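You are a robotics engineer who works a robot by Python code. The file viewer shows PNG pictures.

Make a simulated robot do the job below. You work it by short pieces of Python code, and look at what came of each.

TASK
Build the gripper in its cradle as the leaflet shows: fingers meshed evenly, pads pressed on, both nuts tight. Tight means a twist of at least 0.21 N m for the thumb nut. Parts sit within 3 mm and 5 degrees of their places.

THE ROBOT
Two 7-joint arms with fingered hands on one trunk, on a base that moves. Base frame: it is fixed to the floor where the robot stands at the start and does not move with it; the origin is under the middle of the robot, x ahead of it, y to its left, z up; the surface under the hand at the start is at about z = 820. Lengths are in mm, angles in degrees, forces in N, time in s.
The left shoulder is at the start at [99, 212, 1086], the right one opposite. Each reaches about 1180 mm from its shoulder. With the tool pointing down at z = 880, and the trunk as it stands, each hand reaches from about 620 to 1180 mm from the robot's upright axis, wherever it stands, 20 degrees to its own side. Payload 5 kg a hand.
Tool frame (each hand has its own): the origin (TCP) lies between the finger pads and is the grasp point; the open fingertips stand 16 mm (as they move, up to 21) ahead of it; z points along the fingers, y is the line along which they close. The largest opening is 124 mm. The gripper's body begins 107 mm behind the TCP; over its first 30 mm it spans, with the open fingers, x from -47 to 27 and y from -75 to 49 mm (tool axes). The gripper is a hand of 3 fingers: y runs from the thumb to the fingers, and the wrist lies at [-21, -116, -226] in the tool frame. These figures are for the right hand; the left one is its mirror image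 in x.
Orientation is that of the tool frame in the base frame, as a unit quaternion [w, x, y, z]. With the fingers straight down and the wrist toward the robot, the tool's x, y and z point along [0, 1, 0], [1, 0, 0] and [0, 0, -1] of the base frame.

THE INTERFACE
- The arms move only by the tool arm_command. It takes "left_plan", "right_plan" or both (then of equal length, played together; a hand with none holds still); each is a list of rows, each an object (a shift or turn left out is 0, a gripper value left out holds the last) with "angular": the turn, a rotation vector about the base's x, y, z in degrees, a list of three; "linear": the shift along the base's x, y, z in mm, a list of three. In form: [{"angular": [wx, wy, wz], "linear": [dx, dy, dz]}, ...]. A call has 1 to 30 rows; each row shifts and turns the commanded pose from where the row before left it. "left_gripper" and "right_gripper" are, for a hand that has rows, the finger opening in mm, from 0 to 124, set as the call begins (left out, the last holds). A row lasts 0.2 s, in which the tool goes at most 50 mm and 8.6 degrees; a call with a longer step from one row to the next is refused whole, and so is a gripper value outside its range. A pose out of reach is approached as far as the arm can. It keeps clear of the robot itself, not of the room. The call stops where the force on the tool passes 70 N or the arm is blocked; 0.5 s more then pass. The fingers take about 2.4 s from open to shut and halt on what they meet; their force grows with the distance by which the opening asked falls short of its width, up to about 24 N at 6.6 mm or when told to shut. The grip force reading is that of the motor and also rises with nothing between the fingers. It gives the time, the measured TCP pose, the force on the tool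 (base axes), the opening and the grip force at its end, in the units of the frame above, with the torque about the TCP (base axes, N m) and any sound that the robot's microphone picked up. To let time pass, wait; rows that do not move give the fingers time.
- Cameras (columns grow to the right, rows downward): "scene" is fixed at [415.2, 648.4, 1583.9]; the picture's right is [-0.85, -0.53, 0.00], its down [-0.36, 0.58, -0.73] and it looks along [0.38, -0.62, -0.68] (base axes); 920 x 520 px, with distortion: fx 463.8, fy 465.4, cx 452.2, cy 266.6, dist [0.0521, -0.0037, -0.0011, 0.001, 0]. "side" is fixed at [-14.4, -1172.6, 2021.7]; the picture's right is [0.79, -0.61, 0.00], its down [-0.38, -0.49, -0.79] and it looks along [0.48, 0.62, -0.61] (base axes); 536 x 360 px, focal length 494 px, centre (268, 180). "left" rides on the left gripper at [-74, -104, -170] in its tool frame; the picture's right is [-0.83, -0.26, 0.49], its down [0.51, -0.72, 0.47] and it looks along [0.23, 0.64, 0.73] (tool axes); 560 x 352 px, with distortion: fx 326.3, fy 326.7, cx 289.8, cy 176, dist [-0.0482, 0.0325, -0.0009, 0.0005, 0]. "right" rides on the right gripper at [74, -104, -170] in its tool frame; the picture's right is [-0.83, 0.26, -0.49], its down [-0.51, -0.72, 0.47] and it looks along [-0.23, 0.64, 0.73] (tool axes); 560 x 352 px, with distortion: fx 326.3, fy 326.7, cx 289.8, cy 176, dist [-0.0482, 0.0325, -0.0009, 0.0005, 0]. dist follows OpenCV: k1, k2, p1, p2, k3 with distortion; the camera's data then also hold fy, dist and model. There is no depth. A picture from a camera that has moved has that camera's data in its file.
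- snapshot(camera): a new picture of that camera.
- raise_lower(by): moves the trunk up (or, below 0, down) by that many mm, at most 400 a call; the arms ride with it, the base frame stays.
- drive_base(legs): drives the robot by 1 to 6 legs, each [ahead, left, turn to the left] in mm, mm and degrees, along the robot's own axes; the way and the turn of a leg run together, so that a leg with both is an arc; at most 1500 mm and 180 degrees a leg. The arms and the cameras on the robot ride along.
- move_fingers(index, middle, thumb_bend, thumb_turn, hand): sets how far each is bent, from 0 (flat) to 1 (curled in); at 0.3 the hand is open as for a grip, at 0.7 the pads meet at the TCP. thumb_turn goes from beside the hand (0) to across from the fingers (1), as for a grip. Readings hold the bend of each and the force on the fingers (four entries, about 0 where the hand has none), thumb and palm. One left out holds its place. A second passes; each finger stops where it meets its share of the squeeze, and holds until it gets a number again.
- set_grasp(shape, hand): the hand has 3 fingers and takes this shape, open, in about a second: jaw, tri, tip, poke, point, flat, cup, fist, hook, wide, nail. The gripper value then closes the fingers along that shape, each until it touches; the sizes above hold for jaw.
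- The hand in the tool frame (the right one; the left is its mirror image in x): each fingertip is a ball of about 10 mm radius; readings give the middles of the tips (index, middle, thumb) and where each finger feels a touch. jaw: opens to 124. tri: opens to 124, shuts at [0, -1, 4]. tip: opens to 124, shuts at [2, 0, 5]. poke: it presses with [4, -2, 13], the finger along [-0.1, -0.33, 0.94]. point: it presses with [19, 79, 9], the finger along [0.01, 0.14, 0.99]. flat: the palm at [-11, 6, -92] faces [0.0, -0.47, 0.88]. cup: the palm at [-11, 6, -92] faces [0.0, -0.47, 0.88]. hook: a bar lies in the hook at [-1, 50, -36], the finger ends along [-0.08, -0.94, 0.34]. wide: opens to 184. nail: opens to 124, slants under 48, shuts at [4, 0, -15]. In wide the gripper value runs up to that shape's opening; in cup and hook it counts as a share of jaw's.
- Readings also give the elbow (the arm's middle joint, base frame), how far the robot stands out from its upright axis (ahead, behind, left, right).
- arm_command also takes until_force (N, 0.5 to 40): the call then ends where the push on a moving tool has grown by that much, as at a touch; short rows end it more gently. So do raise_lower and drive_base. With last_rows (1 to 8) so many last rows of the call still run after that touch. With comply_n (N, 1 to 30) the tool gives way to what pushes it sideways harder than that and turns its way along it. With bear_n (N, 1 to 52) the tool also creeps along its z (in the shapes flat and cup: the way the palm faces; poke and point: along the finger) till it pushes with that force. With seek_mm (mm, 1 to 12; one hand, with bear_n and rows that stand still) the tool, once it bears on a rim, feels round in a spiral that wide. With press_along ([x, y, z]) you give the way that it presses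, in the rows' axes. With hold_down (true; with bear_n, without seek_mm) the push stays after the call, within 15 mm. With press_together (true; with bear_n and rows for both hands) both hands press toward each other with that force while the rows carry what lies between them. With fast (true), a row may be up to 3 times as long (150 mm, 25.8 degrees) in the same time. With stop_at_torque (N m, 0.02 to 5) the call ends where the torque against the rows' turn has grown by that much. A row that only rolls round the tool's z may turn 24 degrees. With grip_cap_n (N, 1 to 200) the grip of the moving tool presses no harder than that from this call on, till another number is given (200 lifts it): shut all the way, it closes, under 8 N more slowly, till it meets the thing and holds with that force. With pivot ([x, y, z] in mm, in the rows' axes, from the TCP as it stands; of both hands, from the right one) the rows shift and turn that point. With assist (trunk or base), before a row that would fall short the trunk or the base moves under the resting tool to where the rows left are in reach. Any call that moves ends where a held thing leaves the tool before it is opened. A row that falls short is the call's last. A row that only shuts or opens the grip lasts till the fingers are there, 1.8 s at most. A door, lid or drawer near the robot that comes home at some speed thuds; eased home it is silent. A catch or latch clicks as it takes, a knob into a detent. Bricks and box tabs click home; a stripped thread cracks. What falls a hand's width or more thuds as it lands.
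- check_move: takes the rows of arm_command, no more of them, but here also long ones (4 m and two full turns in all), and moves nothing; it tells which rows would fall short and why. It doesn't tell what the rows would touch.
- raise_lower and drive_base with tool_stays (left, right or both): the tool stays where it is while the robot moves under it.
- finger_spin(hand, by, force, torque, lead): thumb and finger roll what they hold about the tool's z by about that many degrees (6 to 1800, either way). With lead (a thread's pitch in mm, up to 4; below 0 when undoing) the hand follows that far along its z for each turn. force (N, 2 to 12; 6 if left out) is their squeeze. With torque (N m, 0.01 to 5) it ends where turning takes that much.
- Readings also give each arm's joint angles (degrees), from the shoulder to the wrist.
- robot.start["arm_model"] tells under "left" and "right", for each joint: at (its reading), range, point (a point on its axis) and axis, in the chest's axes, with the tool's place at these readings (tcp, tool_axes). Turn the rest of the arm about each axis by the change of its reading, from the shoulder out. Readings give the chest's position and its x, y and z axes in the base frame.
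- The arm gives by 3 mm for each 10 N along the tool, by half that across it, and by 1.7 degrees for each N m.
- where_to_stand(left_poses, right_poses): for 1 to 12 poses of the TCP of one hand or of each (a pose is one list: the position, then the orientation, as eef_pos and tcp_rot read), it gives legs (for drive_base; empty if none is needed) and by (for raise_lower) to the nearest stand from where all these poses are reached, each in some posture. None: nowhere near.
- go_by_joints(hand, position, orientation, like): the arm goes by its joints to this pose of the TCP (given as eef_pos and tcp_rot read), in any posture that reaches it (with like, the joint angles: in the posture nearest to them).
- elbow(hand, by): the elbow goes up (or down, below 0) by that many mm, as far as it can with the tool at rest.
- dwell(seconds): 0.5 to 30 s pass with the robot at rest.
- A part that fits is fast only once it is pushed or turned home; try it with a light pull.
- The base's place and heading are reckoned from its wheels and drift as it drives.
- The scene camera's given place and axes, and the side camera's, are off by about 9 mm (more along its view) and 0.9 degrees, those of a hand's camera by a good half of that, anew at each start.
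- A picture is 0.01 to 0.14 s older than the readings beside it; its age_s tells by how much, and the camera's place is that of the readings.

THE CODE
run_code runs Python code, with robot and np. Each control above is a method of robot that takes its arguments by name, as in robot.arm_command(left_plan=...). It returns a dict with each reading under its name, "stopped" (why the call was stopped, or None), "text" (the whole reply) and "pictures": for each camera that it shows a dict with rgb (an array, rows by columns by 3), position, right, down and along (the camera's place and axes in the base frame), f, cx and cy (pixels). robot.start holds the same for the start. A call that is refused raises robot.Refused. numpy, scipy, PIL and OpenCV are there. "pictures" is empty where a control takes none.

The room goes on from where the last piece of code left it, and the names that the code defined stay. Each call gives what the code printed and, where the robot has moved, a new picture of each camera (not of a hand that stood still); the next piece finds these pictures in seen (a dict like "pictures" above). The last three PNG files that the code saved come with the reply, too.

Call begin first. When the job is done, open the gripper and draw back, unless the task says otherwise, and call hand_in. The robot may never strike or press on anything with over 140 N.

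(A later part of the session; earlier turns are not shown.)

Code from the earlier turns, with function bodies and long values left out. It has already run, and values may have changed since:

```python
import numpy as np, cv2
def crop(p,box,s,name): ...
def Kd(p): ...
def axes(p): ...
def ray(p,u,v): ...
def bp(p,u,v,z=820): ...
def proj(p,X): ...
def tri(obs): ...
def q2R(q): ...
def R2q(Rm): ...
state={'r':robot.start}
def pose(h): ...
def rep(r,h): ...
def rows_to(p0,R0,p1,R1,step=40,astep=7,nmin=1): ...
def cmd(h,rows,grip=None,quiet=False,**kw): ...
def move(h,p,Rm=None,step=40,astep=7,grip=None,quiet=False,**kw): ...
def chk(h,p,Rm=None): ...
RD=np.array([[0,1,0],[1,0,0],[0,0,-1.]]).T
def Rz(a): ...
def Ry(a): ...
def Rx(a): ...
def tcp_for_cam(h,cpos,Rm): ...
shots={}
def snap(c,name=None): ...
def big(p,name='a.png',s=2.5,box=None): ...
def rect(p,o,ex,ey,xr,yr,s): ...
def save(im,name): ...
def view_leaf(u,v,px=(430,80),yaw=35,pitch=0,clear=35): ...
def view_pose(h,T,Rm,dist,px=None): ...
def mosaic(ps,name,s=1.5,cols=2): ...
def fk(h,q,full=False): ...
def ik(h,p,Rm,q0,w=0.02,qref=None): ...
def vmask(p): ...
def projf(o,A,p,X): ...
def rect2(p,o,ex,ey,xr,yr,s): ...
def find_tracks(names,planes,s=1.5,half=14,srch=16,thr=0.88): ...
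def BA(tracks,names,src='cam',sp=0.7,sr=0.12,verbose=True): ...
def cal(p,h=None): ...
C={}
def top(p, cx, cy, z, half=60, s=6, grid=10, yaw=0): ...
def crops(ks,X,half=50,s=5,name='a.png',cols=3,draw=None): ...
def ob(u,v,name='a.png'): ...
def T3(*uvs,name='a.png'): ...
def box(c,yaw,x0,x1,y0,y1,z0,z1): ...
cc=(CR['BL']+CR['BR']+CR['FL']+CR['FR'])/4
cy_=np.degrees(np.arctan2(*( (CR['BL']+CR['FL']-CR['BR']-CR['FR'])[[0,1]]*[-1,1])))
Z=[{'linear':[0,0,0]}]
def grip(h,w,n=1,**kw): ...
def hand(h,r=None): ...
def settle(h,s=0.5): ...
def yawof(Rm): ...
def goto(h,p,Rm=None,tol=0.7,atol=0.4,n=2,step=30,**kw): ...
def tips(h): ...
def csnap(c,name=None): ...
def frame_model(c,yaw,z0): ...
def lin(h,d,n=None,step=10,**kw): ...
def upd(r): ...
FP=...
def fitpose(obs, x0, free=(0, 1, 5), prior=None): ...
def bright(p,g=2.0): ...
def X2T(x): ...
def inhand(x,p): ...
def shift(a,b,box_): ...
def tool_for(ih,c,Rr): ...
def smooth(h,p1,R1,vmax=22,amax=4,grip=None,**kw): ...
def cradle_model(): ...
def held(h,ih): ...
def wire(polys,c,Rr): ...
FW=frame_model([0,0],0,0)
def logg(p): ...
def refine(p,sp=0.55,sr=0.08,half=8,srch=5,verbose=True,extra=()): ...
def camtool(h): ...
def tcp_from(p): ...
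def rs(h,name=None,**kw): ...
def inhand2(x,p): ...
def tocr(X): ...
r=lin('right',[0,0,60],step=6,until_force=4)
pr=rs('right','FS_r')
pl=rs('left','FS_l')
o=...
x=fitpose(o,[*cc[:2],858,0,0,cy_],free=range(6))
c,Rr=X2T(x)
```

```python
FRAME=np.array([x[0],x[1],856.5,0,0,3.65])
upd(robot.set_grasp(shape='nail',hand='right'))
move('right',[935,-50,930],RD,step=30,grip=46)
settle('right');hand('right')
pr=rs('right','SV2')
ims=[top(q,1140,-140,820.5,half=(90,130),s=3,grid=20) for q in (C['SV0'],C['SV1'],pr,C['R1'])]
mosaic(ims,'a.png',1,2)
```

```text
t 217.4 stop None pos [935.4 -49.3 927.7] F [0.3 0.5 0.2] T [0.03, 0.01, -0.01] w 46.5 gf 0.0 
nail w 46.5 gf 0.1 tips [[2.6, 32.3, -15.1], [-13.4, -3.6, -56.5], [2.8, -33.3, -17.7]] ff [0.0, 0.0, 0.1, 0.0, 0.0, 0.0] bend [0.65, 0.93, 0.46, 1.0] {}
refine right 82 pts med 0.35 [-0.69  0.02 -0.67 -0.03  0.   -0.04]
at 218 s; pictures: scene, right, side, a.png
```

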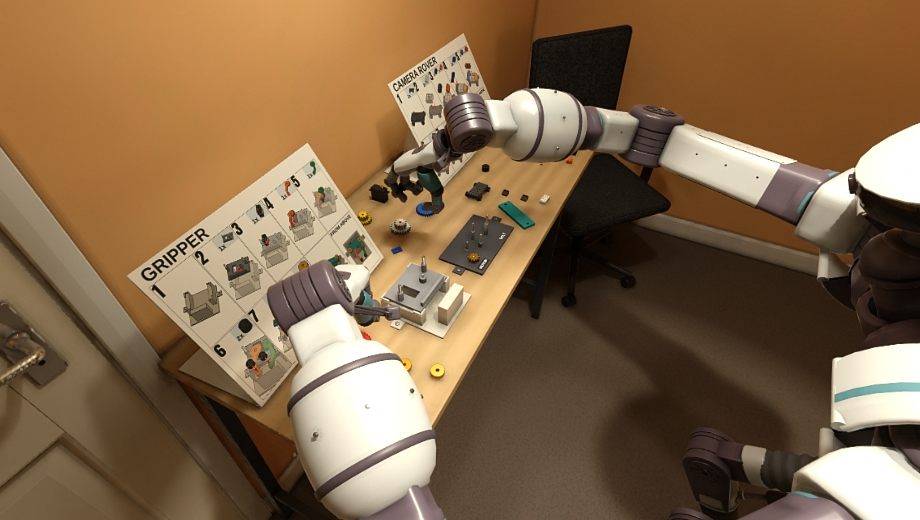

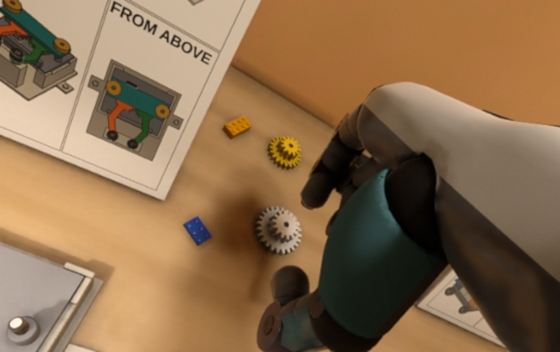

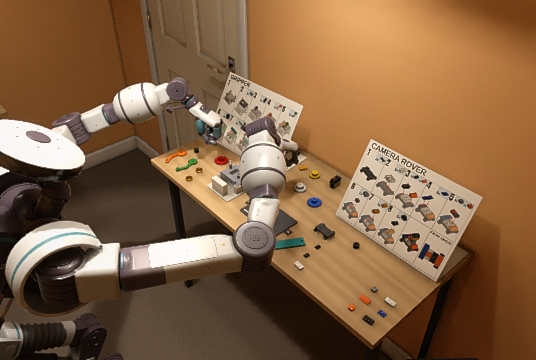

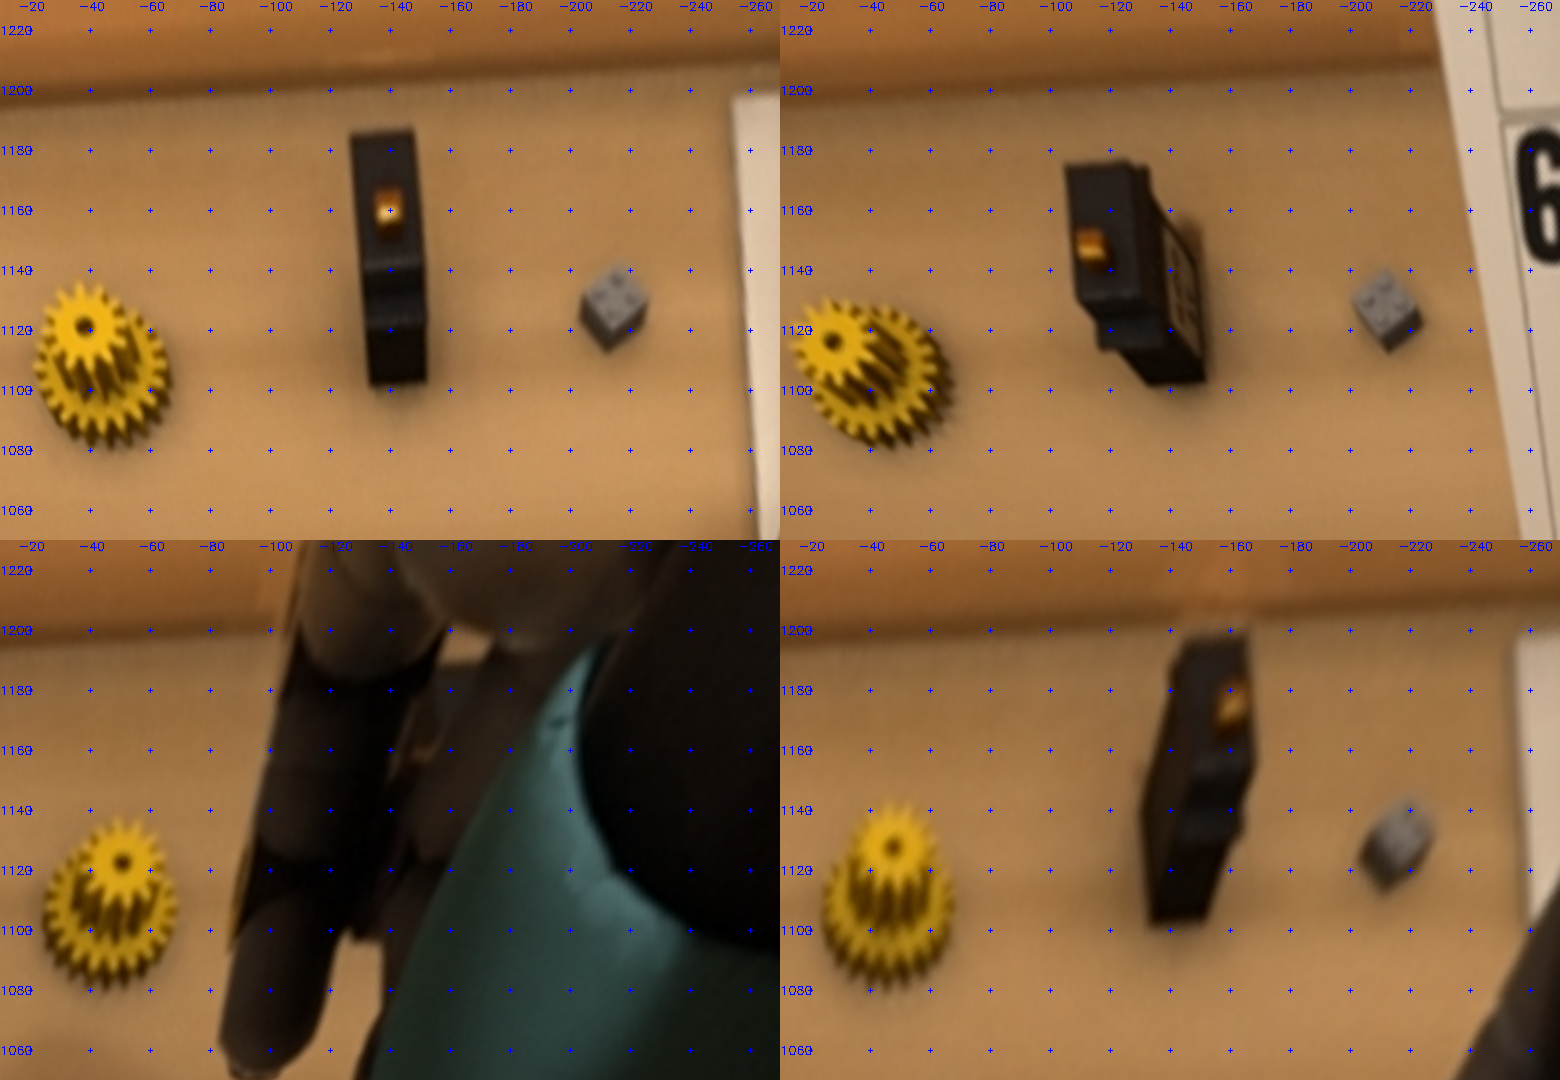

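```python
goto('right',[930,-120,840],RD,n=0,step=20)
r=lin('right',[0,0,-30],step=2,until_force=2);hand('right');print(tips('right'))
r=cmd('right',Z*5,bear_n=3);hand('right');print(tips('right'))
pl=csnap('left');ps=snap('scene')
crops([pl],pose('right')[0]+[0,0,30],half=60,s=6,name='a.png',draw=[[t] for t in tips('right')])
for w in (30,15,0):
    r=grip('right',w,n=4,bear_n=3,grip_cap_n=5);rep(r,'right');hand('right')
lin('right',[0,0,60],step=15,grip=46)
```

```text
right at [ 930.3 -119.2  840.5] err [0.3 0.8 0.5] aerr [ 0.08  0.08 -0.08] F [0.3 0.  0.4] it 0
t 223.9 stop stopped in row 15 (right hand): the force on the tool changed by as much as was asked; the commanded pose now lies on the row's line, as far along as the tool got pos [ 928.2 -119.   815.5] F [ 0.3  0.4 -0.1] T [0.03, 0.01, 0.0] w 47.0 gf 0.1 
nail w 47.0 gf 0.1 tips [[2.6, 32.3, -15.1], [-13.4, -3.6, -56.5], [2.8, -33.3, -17.7]] ff [0.0, 0.1, 0.0, 0.1, 0.5, 0.0] bend [0.65, 0.93, 0.45, 1.0] {'right_touch': [None, None, [0.1, -62.9, -11.5]]}
[[ 960.5 -116.5  830.6]
 [ 924.7 -132.5  872. ]
 [ 894.9 -116.2  833.3]]
t 225.0 stop None pos [ 928.3 -118.9  815.5] F [ 0.  -0.9  3.5] T [0.04, -0.01, -0.01] w 45.7 gf 0.1 
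nail w 45.7 gf 0.1 tips [[2.6, 32.3, -15.1], [-13.4, -3.6, -56.5], [2.3, -33.7, -16.6]] ff [3.0, 0.0, 0.1, 0.0, 0.6, 0.0] bend [0.65, 0.93, 0.46, 1.0] {'right_touch': [[7.8, 27.6, -3.7], None, [-1.0, -63.6, -11.8]]}
[[ 960.6 -116.3  830.6]
 [ 924.7 -132.3  872. ]
 [ 894.6 -116.6  832.1]]
t 226.9 stop None pos [ 928.3 -119.   815.7] F [-1.6  0.3  4.7] T [0.04, -0.08, 0.0] w 29.5 gf 0.0 
nail w 29.5 gf 0.0 tips [[4.6, 24.4, -14.6], [-13.1, -5.8, -56.9], [3.2, -25.6, -16.4]] ff [4.4, 0.0, 0.1, 0.0, 0.2, 0.0] bend [0.71, 0.93, 0.5, 1.0] {'right_touch': [[8.8, 19.1, -5.4], None, None]}
t 229.0 stop None pos [ 928.4 -119.4  815.6] F [-1.5  0.3  2.7] T [0.02, -0.06, 0.04] w 14.8 gf 0.1 
nail w 14.8 gf 0.1 tips [[5.5, 16.6, -14.0], [-12.5, -4.7, -57.4], [2.7, -18.9, -16.1]] ff [3.8, 0.0, 0.0, 0.0, 0.1, 0.1] bend [0.73, 0.93, 0.5, 1.0] {'right_touch': [[9.2, 10.8, -4.2], None, None]}
t 230.9 stop None pos [ 928.6 -119.7  815. ] F [ 0.9 -0.3  1.8] T [0.03, -0.03, -0.02] w 0.0 gf 5.1 
nail w 0.0 gf 5.1 tips [[6.9, 7.9, -14.6], [-12.6, -4.6, -67.3], [2.9, -9.7, -17.3]] ff [0.0, 0.0, 0.0, 0.0, 0.0, 0.0] bend [0.76, 0.98, 0.55, 1.0] {}
t 232.2 stop None pos [ 929.7 -119.   874. ] F [ 0.1  0.3 -0.4] T [-0.01, 0.02, -0.01] w 46.5 gf 0.1
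at 232 s; pictures: scene, right, side, a.png
```

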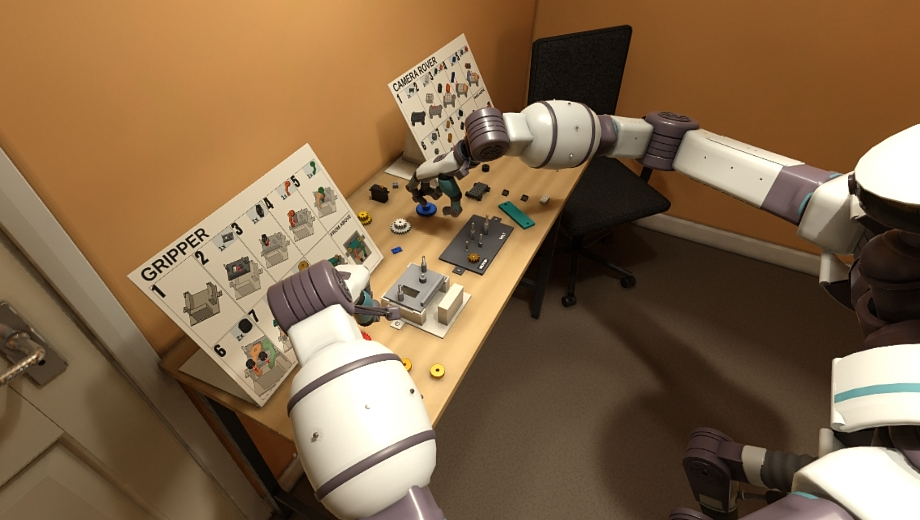

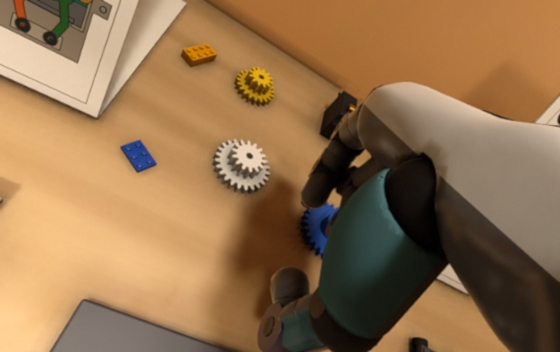

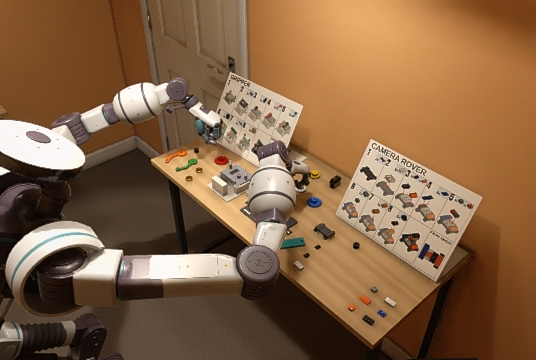

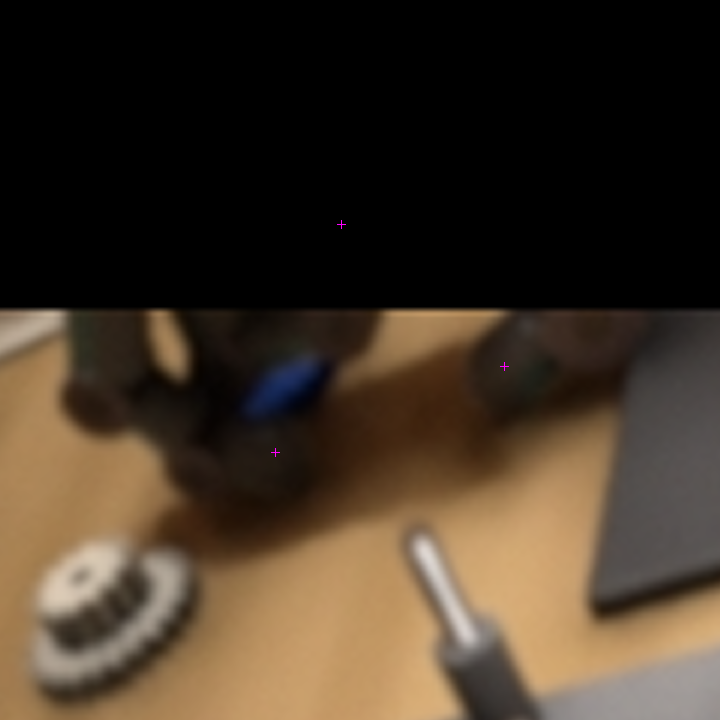

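```python
lin('right',[0,0,50],step=25)
upd(robot.set_grasp(shape='tip',hand='right'))
def servo_model():
    out=box([0,0],0,-20,20,-10,10,0,38)+box([0,0],0,-27,27,-10,10,None,28)+box([0,0],0,-13.2,-6.8,-3.2,3.2,None,45)
    return out
SW=servo_model()
SP=dict(tBL=(20,10,38),tBR=(20,-10,38),tFL=(-20,10,38),tFR=(-20,-10,38),bFL=(-20,10,0),bFR=(-20,-10,0),bBL=(20,10,0),bBR=(20,-10,0),shaft=(-10,0,45),tabFL=(-27,10,28),tabFR=(-27,-10,28),tabBL=(27,10,28),tabBR=(27,-10,28))
sx=np.array([1121.3,-140.8,820.5,0,0,4.2])
goto('right',[1090,-175,920],Rz(4)@RD,n=0,grip=56,step=25);hand('right')
pa=rs('right','SV3')
goto('right',[1121,-141,905],Rz(4)@RD,n=0,step=15)
pb=rs('right','SV4')
crops([bright(q,1.7) for q in (pa,pb,C['SV1'])],[1121,-141,842],half=45,s=6,draw=wire(SW,*X2T(sx)))
crops([bright(q,1.7) for q in (pa,pb,C['SV1'])],[1121,-141,842],half=45,s=6,name='b.png')
print(state['r']['right_joint angles'])
```

```text
t 233.2 stop None pos [ 928.5 -120.4  923.2] F [ 0.1 -0.3  0.1] T [0.0, 0.02, 0.03] w 46.5 gf 0.2 
right at [1091.5 -175.6  918. ] err [ 1.5 -0.6 -2. ] aerr [-0.23 -0.41 -0.11] F [ 0.8  0.7 -0.5] it 0
tip w 56.5 gf 0.1 tips [[-0.1, 37.8, 4.5], [-12.4, -3.8, -57.3], [0.1, -39.2, 3.8]] ff [0.0, 0.0, 0.0, 0.0, 0.0, 0.0] bend [0.51, 0.93, 0.52, 1.0] {}
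refine: few points 3
right at [1120.  -139.7  907.4] err [-1.   1.3  2.4] aerr [0.16 0.17 0.46] F [-0.8  0.4  0.2] it 0
refine: few points 1
[124.4, 9.7, -69.0, 27.3, 63.0, -61.6, 13.0]
at 239 s; pictures: scene, right, side, a.png, b.png
```

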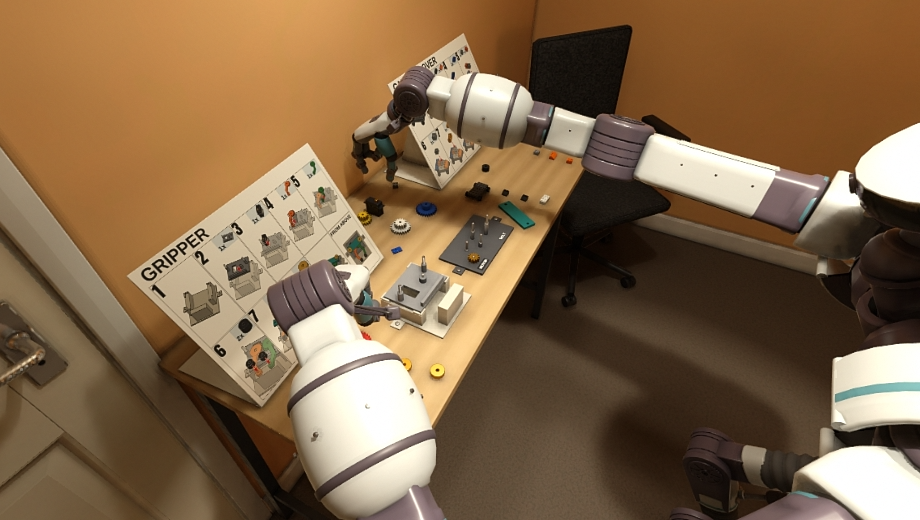

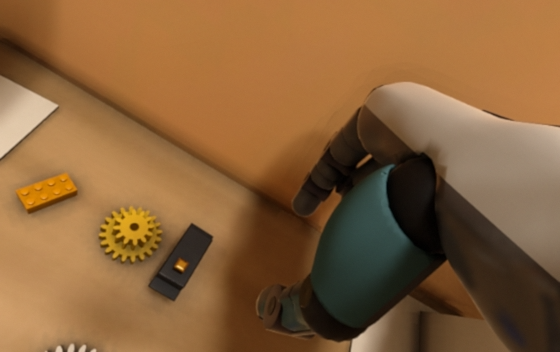

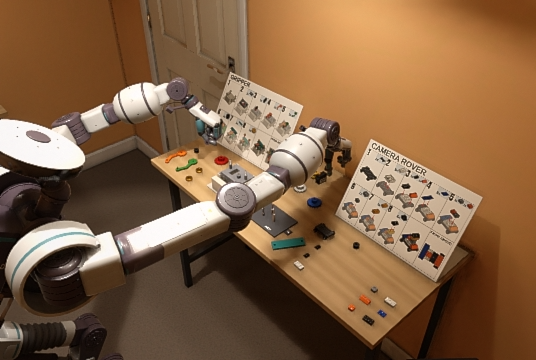

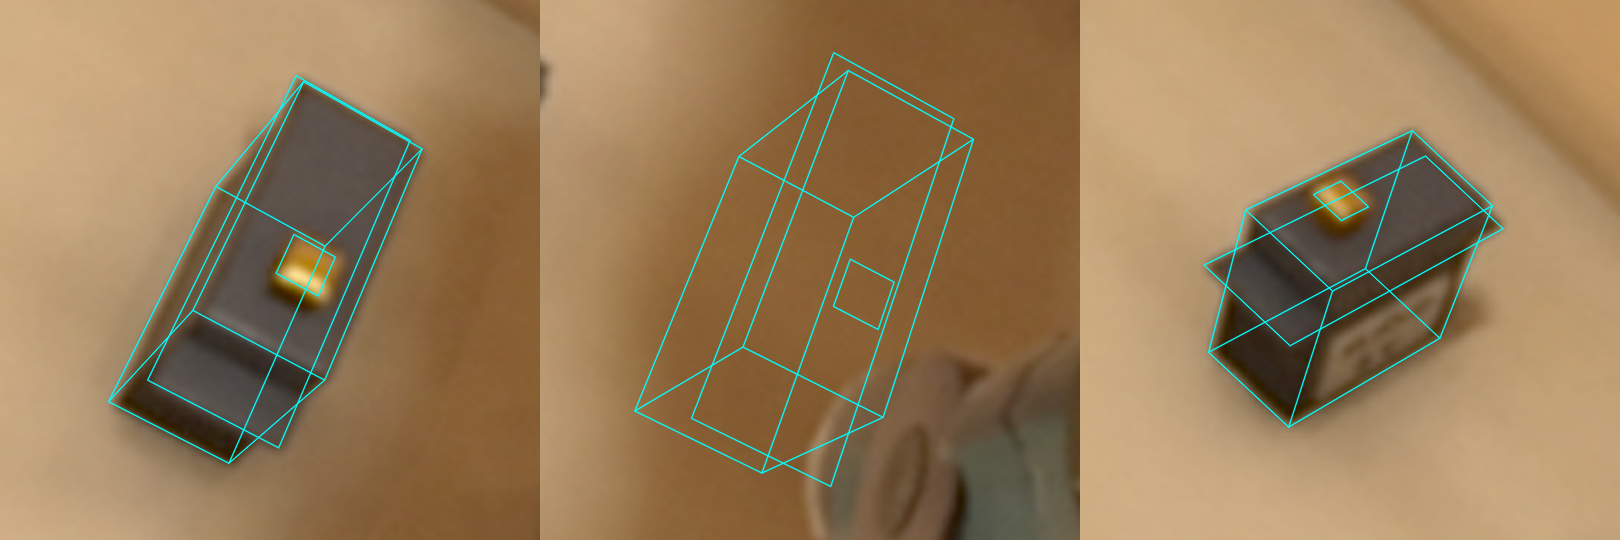

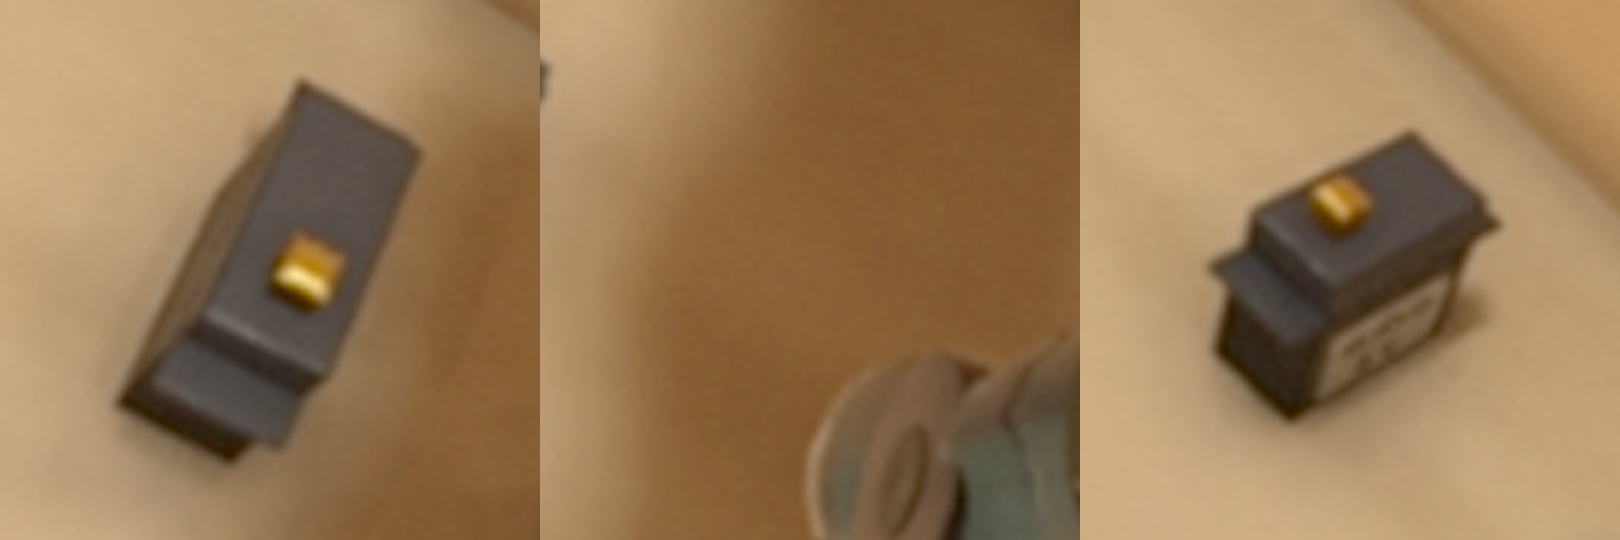

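```python
ps=snap('scene','S4');pb=rs('right','SV5')
a=shots['S3']['rgb'][160:270,340:450];b=ps['rgb'][160:270,340:450]
mosaic([a,b],'b.png',6,2)
X=bp(pb,181,264,865.5);print(X)
crops([bright(q,1.7) for q in (C['SV4'],pb)],X+[10,0,-20],half=60,s=6)
print(state['r']['text'])
```

```text
refine: few points 1
[1086.4  -85.9  865.5]
taken
at 239 s; pictures: b.png, a.png
```

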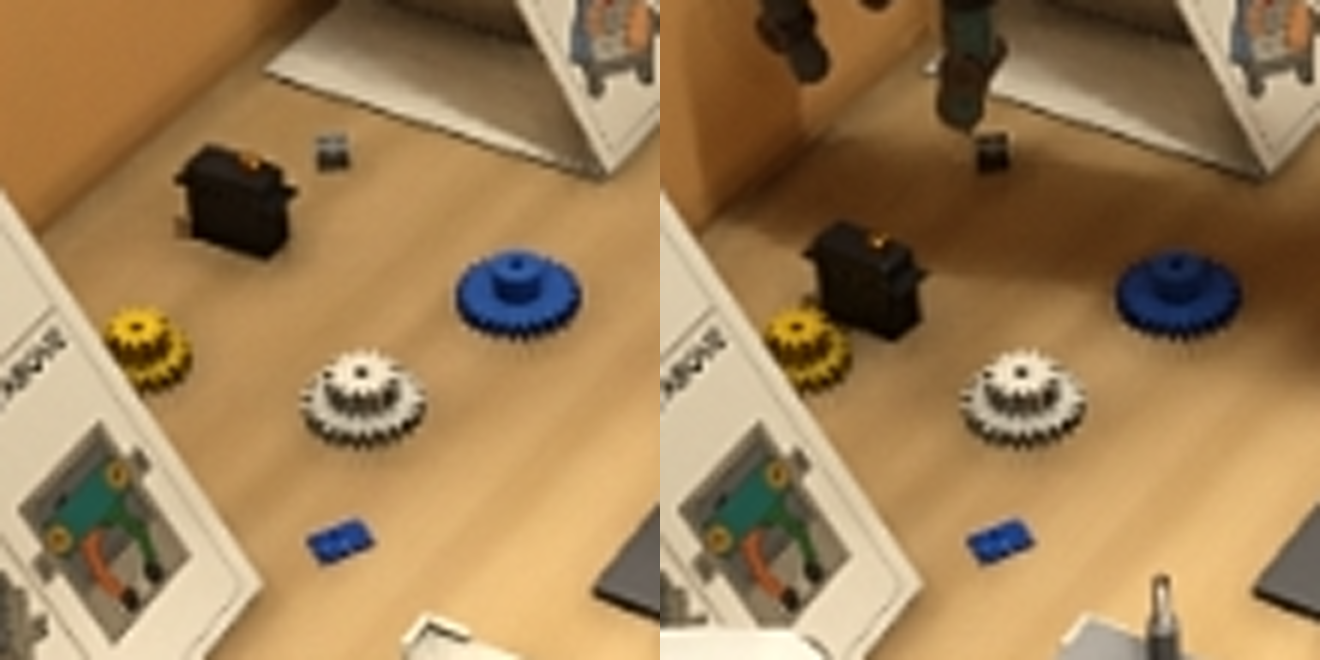

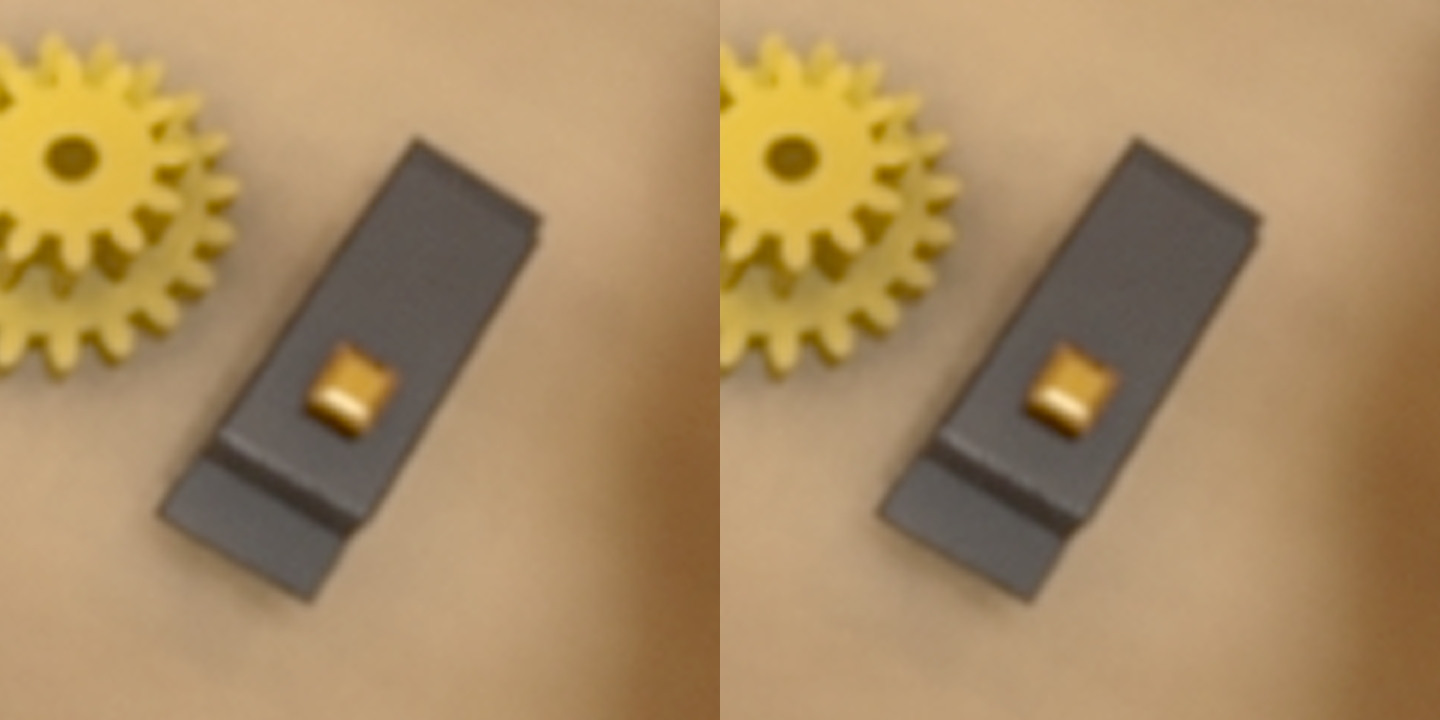

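```python
o=[(SP[k],ob(*uv)) for k,uv in [('tabBL',(1136,136)),('tabBR',(1267,218)),('tabFL',(874,513)),('tabFR',(1033,607)),('tFL',(936,435)),('tFR',(1090,520)),('shaft',(1074,380))]]
sx=fitpose(o,[1096,-86,820.5,0,0,0])
goto('right',[sx[0]+0.7,sx[1],895],Rz(sx[5])@RD,n=0,step=15)
pb=csnap('right','SV6');print(tips('right'))
crops([bright(q,1.7) for q in (C['SV5'],pb)],sx[:3]+[0,0,25],half=60,s=6,draw=wire(SW,*X2T(sx)))
```

```text
pose [1096.39  -86.24  820.5     0.      0.     -0.46] rms px 0.56
right at [1097.5  -86.6  894.3] err [ 0.41 -0.36 -0.7 ] aerr [-0.32  0.16  0.14] F [0.8 0.2 0.5] it 0
[[1135.3  -86.9  889.7]
 [1093.8  -98.7  951.7]
 [1058.3  -86.3  890.6]]
at 241 s; pictures: scene, right, side, a.png
```

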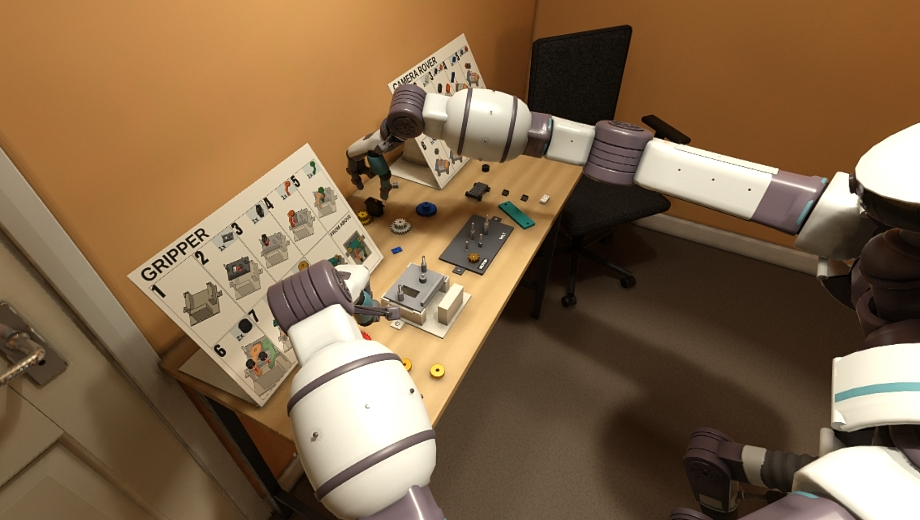

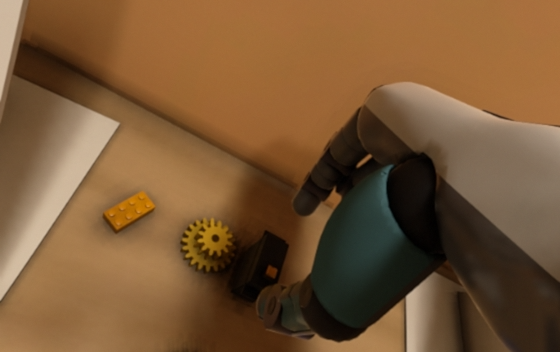

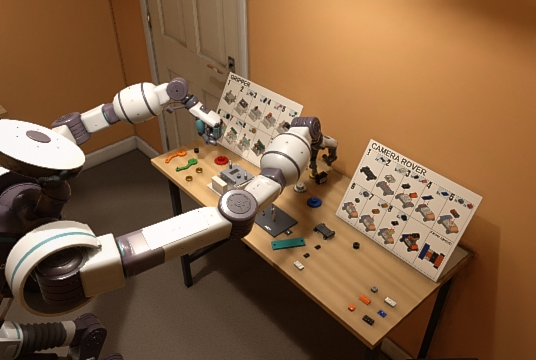

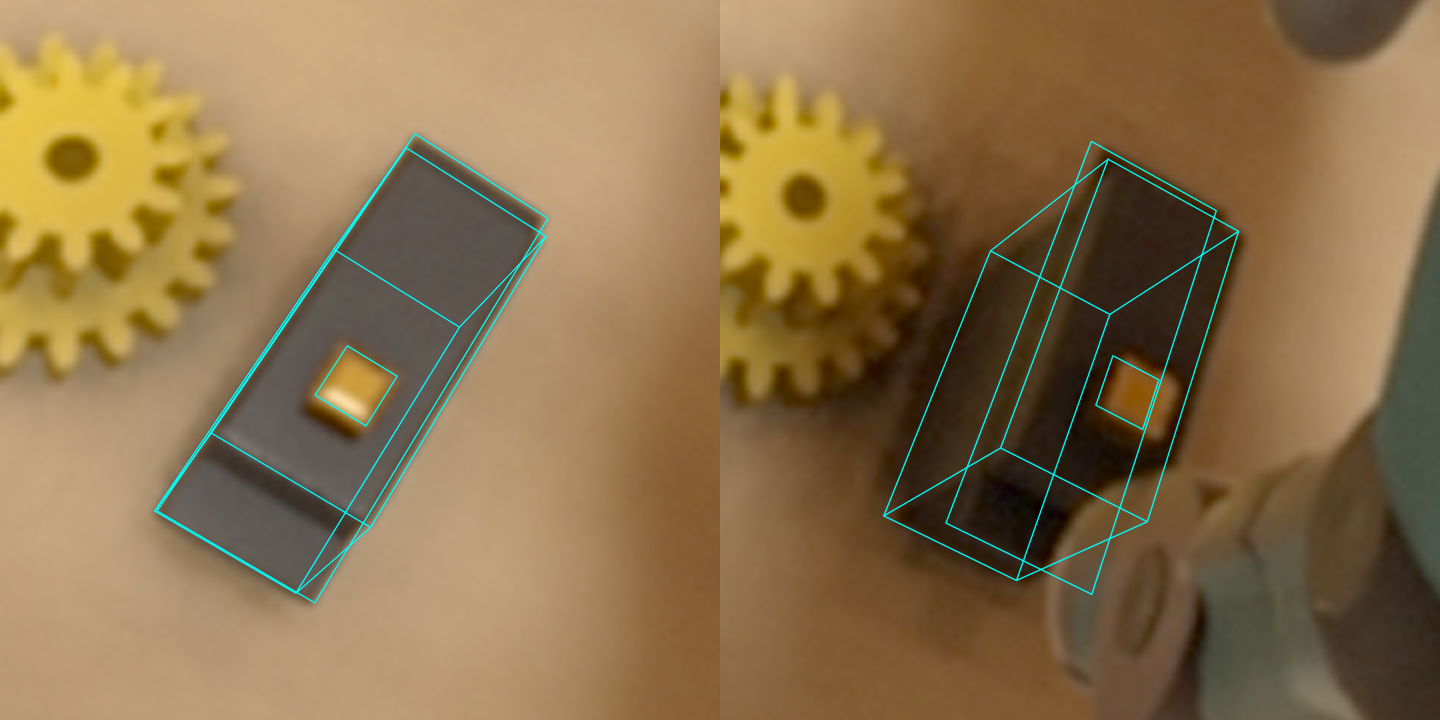

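```python
p0=pose('right')[0]
r=lin('right',[-0.3,-0.3,862.6-p0[2]],step=3,until_force=2);settle('right');hand('right');print(tips('right'))
pb=csnap('right','SV7')
crops([bright(pb,1.8)],sx[:3]+[0,0,25],half=65,s=6,draw=wire(SW,*X2T(sx))+[[t] for t in tips('right')])
```

```text
t 243.7 stop None pos [1098.1  -86.   863.1] F [ 0.   0.4 -0.5] T [0.01, -0.04, 0.02] w 56.5 gf 0.1 
tip w 56.5 gf 0.1 tips [[-0.1, 37.8, 4.5], [-12.4, -3.8, -57.3], [0.1, -39.2, 3.8]] ff [0.1, 0.0, 0.0, 0.0, 0.0, 0.0] bend [0.51, 0.93, 0.52, 1.0] {}
[[1135.9  -86.4  858.6]
 [1094.4  -98.2  920.6]
 [1058.9  -85.8  859.5]]
at 244 s; pictures: scene, right, side, a.png
```

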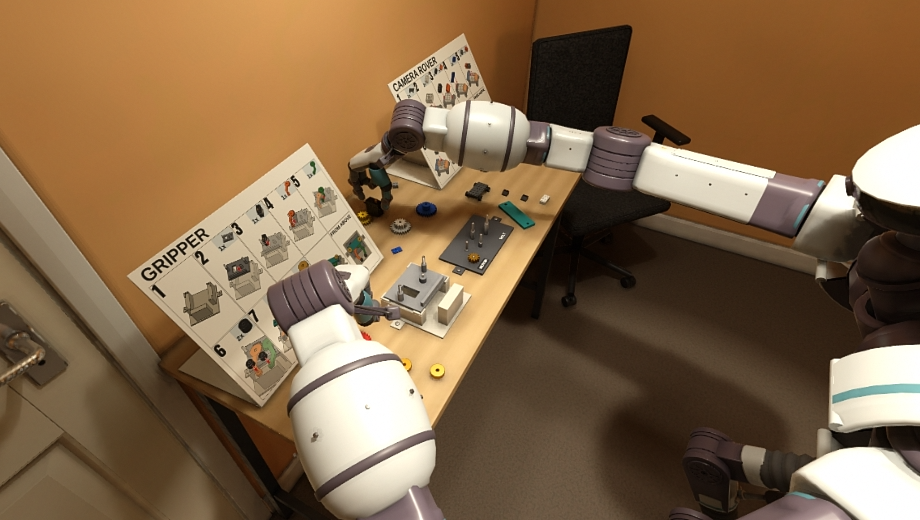

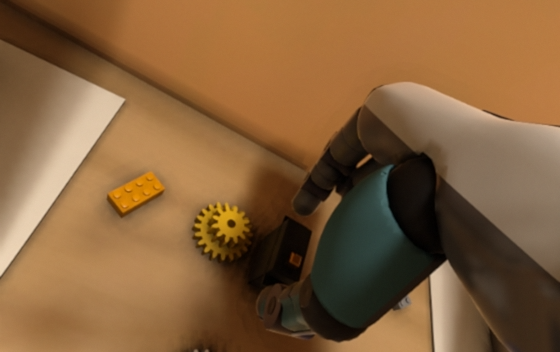

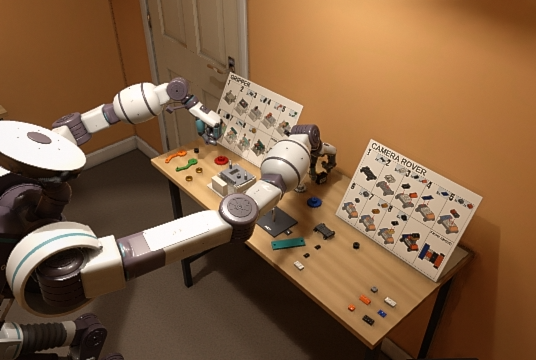

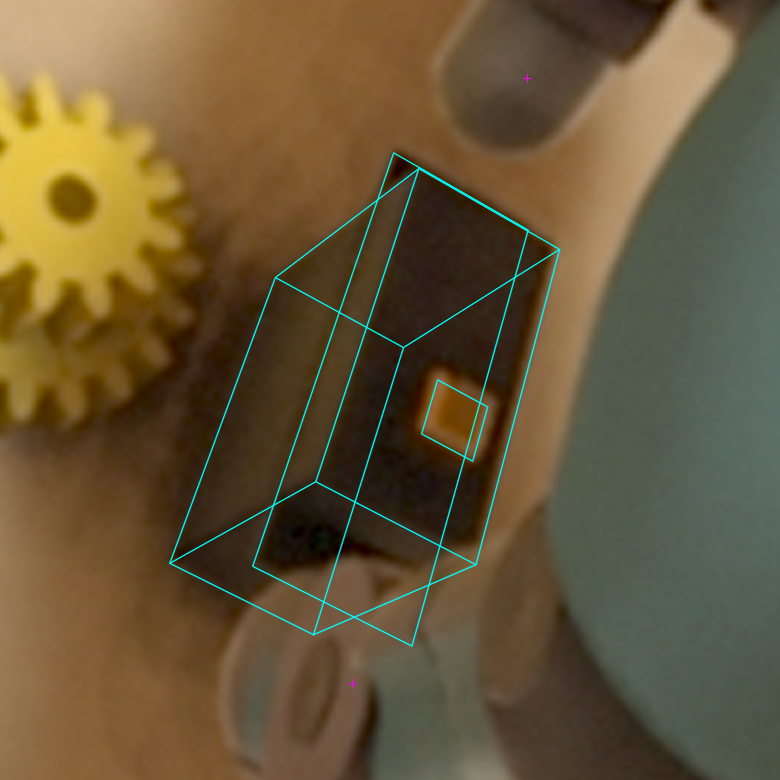

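```python
r=cmd('right',[{'linear':[-0.5,0,3]},{'linear':[0,0,-2.2]},{'linear':[0,0,-2.1]}]+Z)
r=grip('right',0,n=6,grip_cap_n=12);rep(r,'right');hand('right')
p1=csnap('right','SV8')
if not r['stopped']:
    r=lin('right',[0,0,12],step=3);hand('right');settle('right',1);hand('right')
p2=csnap('right','SV9')
def handcrop(ps,name='a.png',box_=(200,170,370,340),s=4,g=1.7):
    x0,y0,x1,y1=box_
    mosaic([cv2.resize(bright(p,g)['rgb'][y0:y1,x0:x1],None,fx=s,fy=s,interpolation=cv2.INTER_CUBIC) for p in ps],name,1,min(3,len(ps)))
handcrop([p1,p2])
```

```text
t 245.2 stop None pos [1098.9  -85.8  861.4] F [0.3 0.2 0.4] T [0.01, 0.01, 0.02] w 56.5 gf 0.1 
t 247.3 stop None pos [1097.2  -86.8  863. ] F [ 0.4 -0.1  4.1] T [-0.02, -0.09, 0.05] w 35.3 gf 11.8 
tip w 35.3 gf 11.8 tips [[0.6, 25.7, 5.6], [-12.9, -3.3, -69.0], [0.8, -28.0, 3.9]] ff [12.3, 0.1, 0.0, 0.1, 11.3, 0.1] bend [0.58, 0.99, 0.59, 1.0] {'right_touch': [[-2.4, 24.7, 10.9], None, [-0.9, -21.7, 4.4]]}
t 248.5 stop None pos [1097.8  -84.3  873.7] F [ 0.7  0.2 -0.4] T [-0.02, 0.02, 0.02] w 34.5 gf 12.1 
tip w 34.5 gf 12.1 tips [[0.6, 25.7, 5.6], [-12.6, -2.5, -71.1], [0.8, -28.0, 3.9]] ff [10.5, 0.0, 0.1, 0.0, 10.6, 0.0] bend [0.58, 1.0, 0.59, 1.0] {'right_touch': [[-2.1, 24.2, 10.0], None, [-0.1, -20.5, 5.3]]}
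tip w 34.5 gf 11.8 tips [[0.6, 25.7, 5.6], [-12.6, -2.5, -71.1], [0.8, -28.0, 3.9]] ff [10.4, 0.0, 0.0, 0.1, 10.7, 0.1] bend [0.58, 1.0, 0.59, 1.0] {'right_touch': [[-1.4, 23.8, 10.7], None, [-0.1, -20.3, 5.4]]}
at 250 s; pictures: scene, right, side, a.png
```

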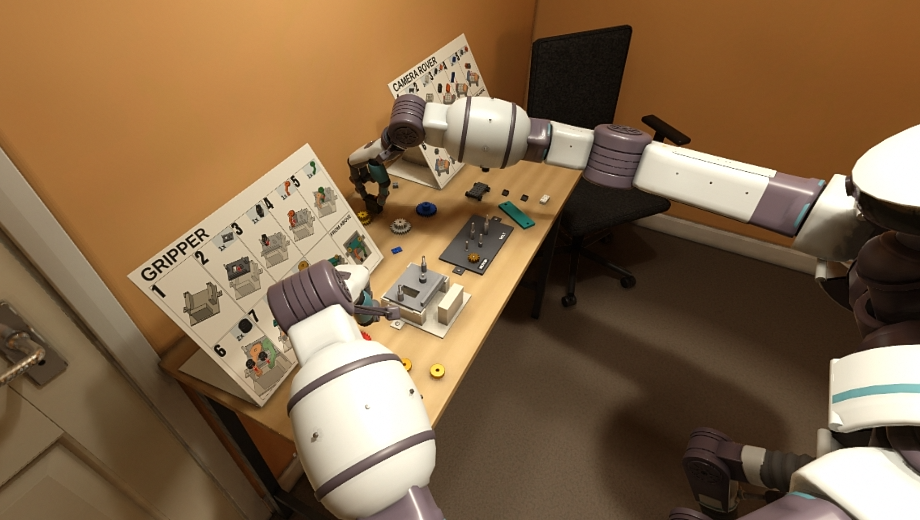

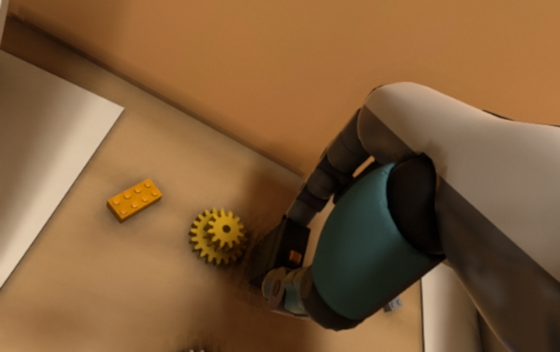

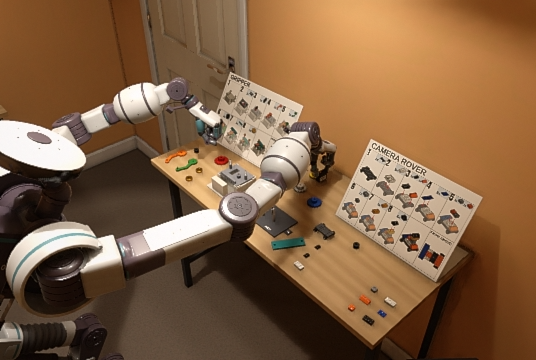

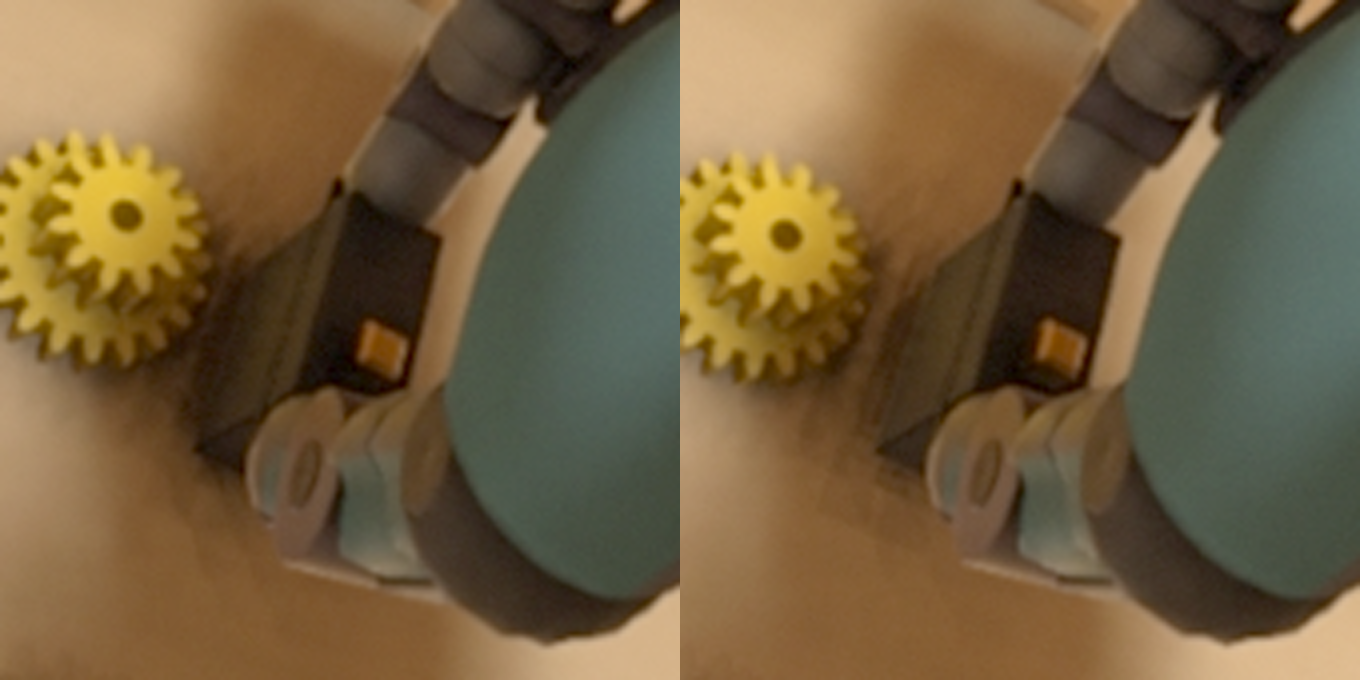

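```python
def fw(l): c,Rr=X2T(FRAME);return c+Rr@np.array(l,float)
ihS=(np.array([0.,-0.8,42.3]),RD.T@np.eye(3))
r=smooth('right',[1080,-88,960],pose('right')[1],vmax=15)
r=smooth('right',[880,-40,975],Rz(3)@RD,vmax=22)
tp,tR=tool_for(ihS,fw([4.2,20,6]),Rz(FRAME[5]));print(tp)
r=smooth('right',tp+[0,0,60],tR,vmax=20)
r=smooth('right',tp+[0,0,12],tR,vmax=8,until_force=3);hand('right')
settle('right')
pr=rs('right');pl=rs('left')
crops([bright(pl,1.5),bright(pr,1.5)],fw([4.2,20,30]),half=55,s=7,draw=wire(FW,*X2T(FRAME))+wire(SW,*held('right',ihS)))
crops([bright(pl,1.5),bright(pr,1.5)],fw([4.2,20,30]),half=55,s=7,name='b.png')
```

```text
t 252.0 stop None pos [1079.2  -90.4  959.1] F [0.5 0.4 0.2] T [-0.03, -0.02, 0.0] w 34.5 gf 11.9 
t 256.1 stop None pos [880.4 -38.9 975.3] F [-0.2  1.3 -1. ] T [-0.03, 0.0, 0.0] w 34.5 gf 12.5 
[835.6 128.9 904.8]
t 259.3 stop None pos [836.6 128.4 964.1] F [ 0.2 -0.3  0.5] T [0.0, 0.04, -0.04] w 34.5 gf 11.6 
t 261.7 stop None pos [835.1 131.1 918.4] F [-0.6 -0.7 -1.2] T [-0.02, 0.0, 0.02] w 34.5 gf 11.8 
tip w 34.5 gf 11.8 tips [[0.6, 25.7, 5.6], [-12.6, -2.5, -71.1], [0.8, -28.0, 3.9]] ff [10.0, 0.0, 0.0, 0.0, 10.7, 0.0] bend [0.58, 1.0, 0.59, 1.0] {'right_touch': [[-2.5, 23.8, 8.8], None, [0.0, -20.1, 3.4]]}
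refine right 76 pts med 0.22 [ 0.59 -0.02 -0.63  0.02  0.02 -0.02]
refine left 54 pts med 0.24 [ 0.85 -0.5   0.08  0.01 -0.02  0.06]
at 262 s; pictures: scene, right, side, a.png, b.png
```

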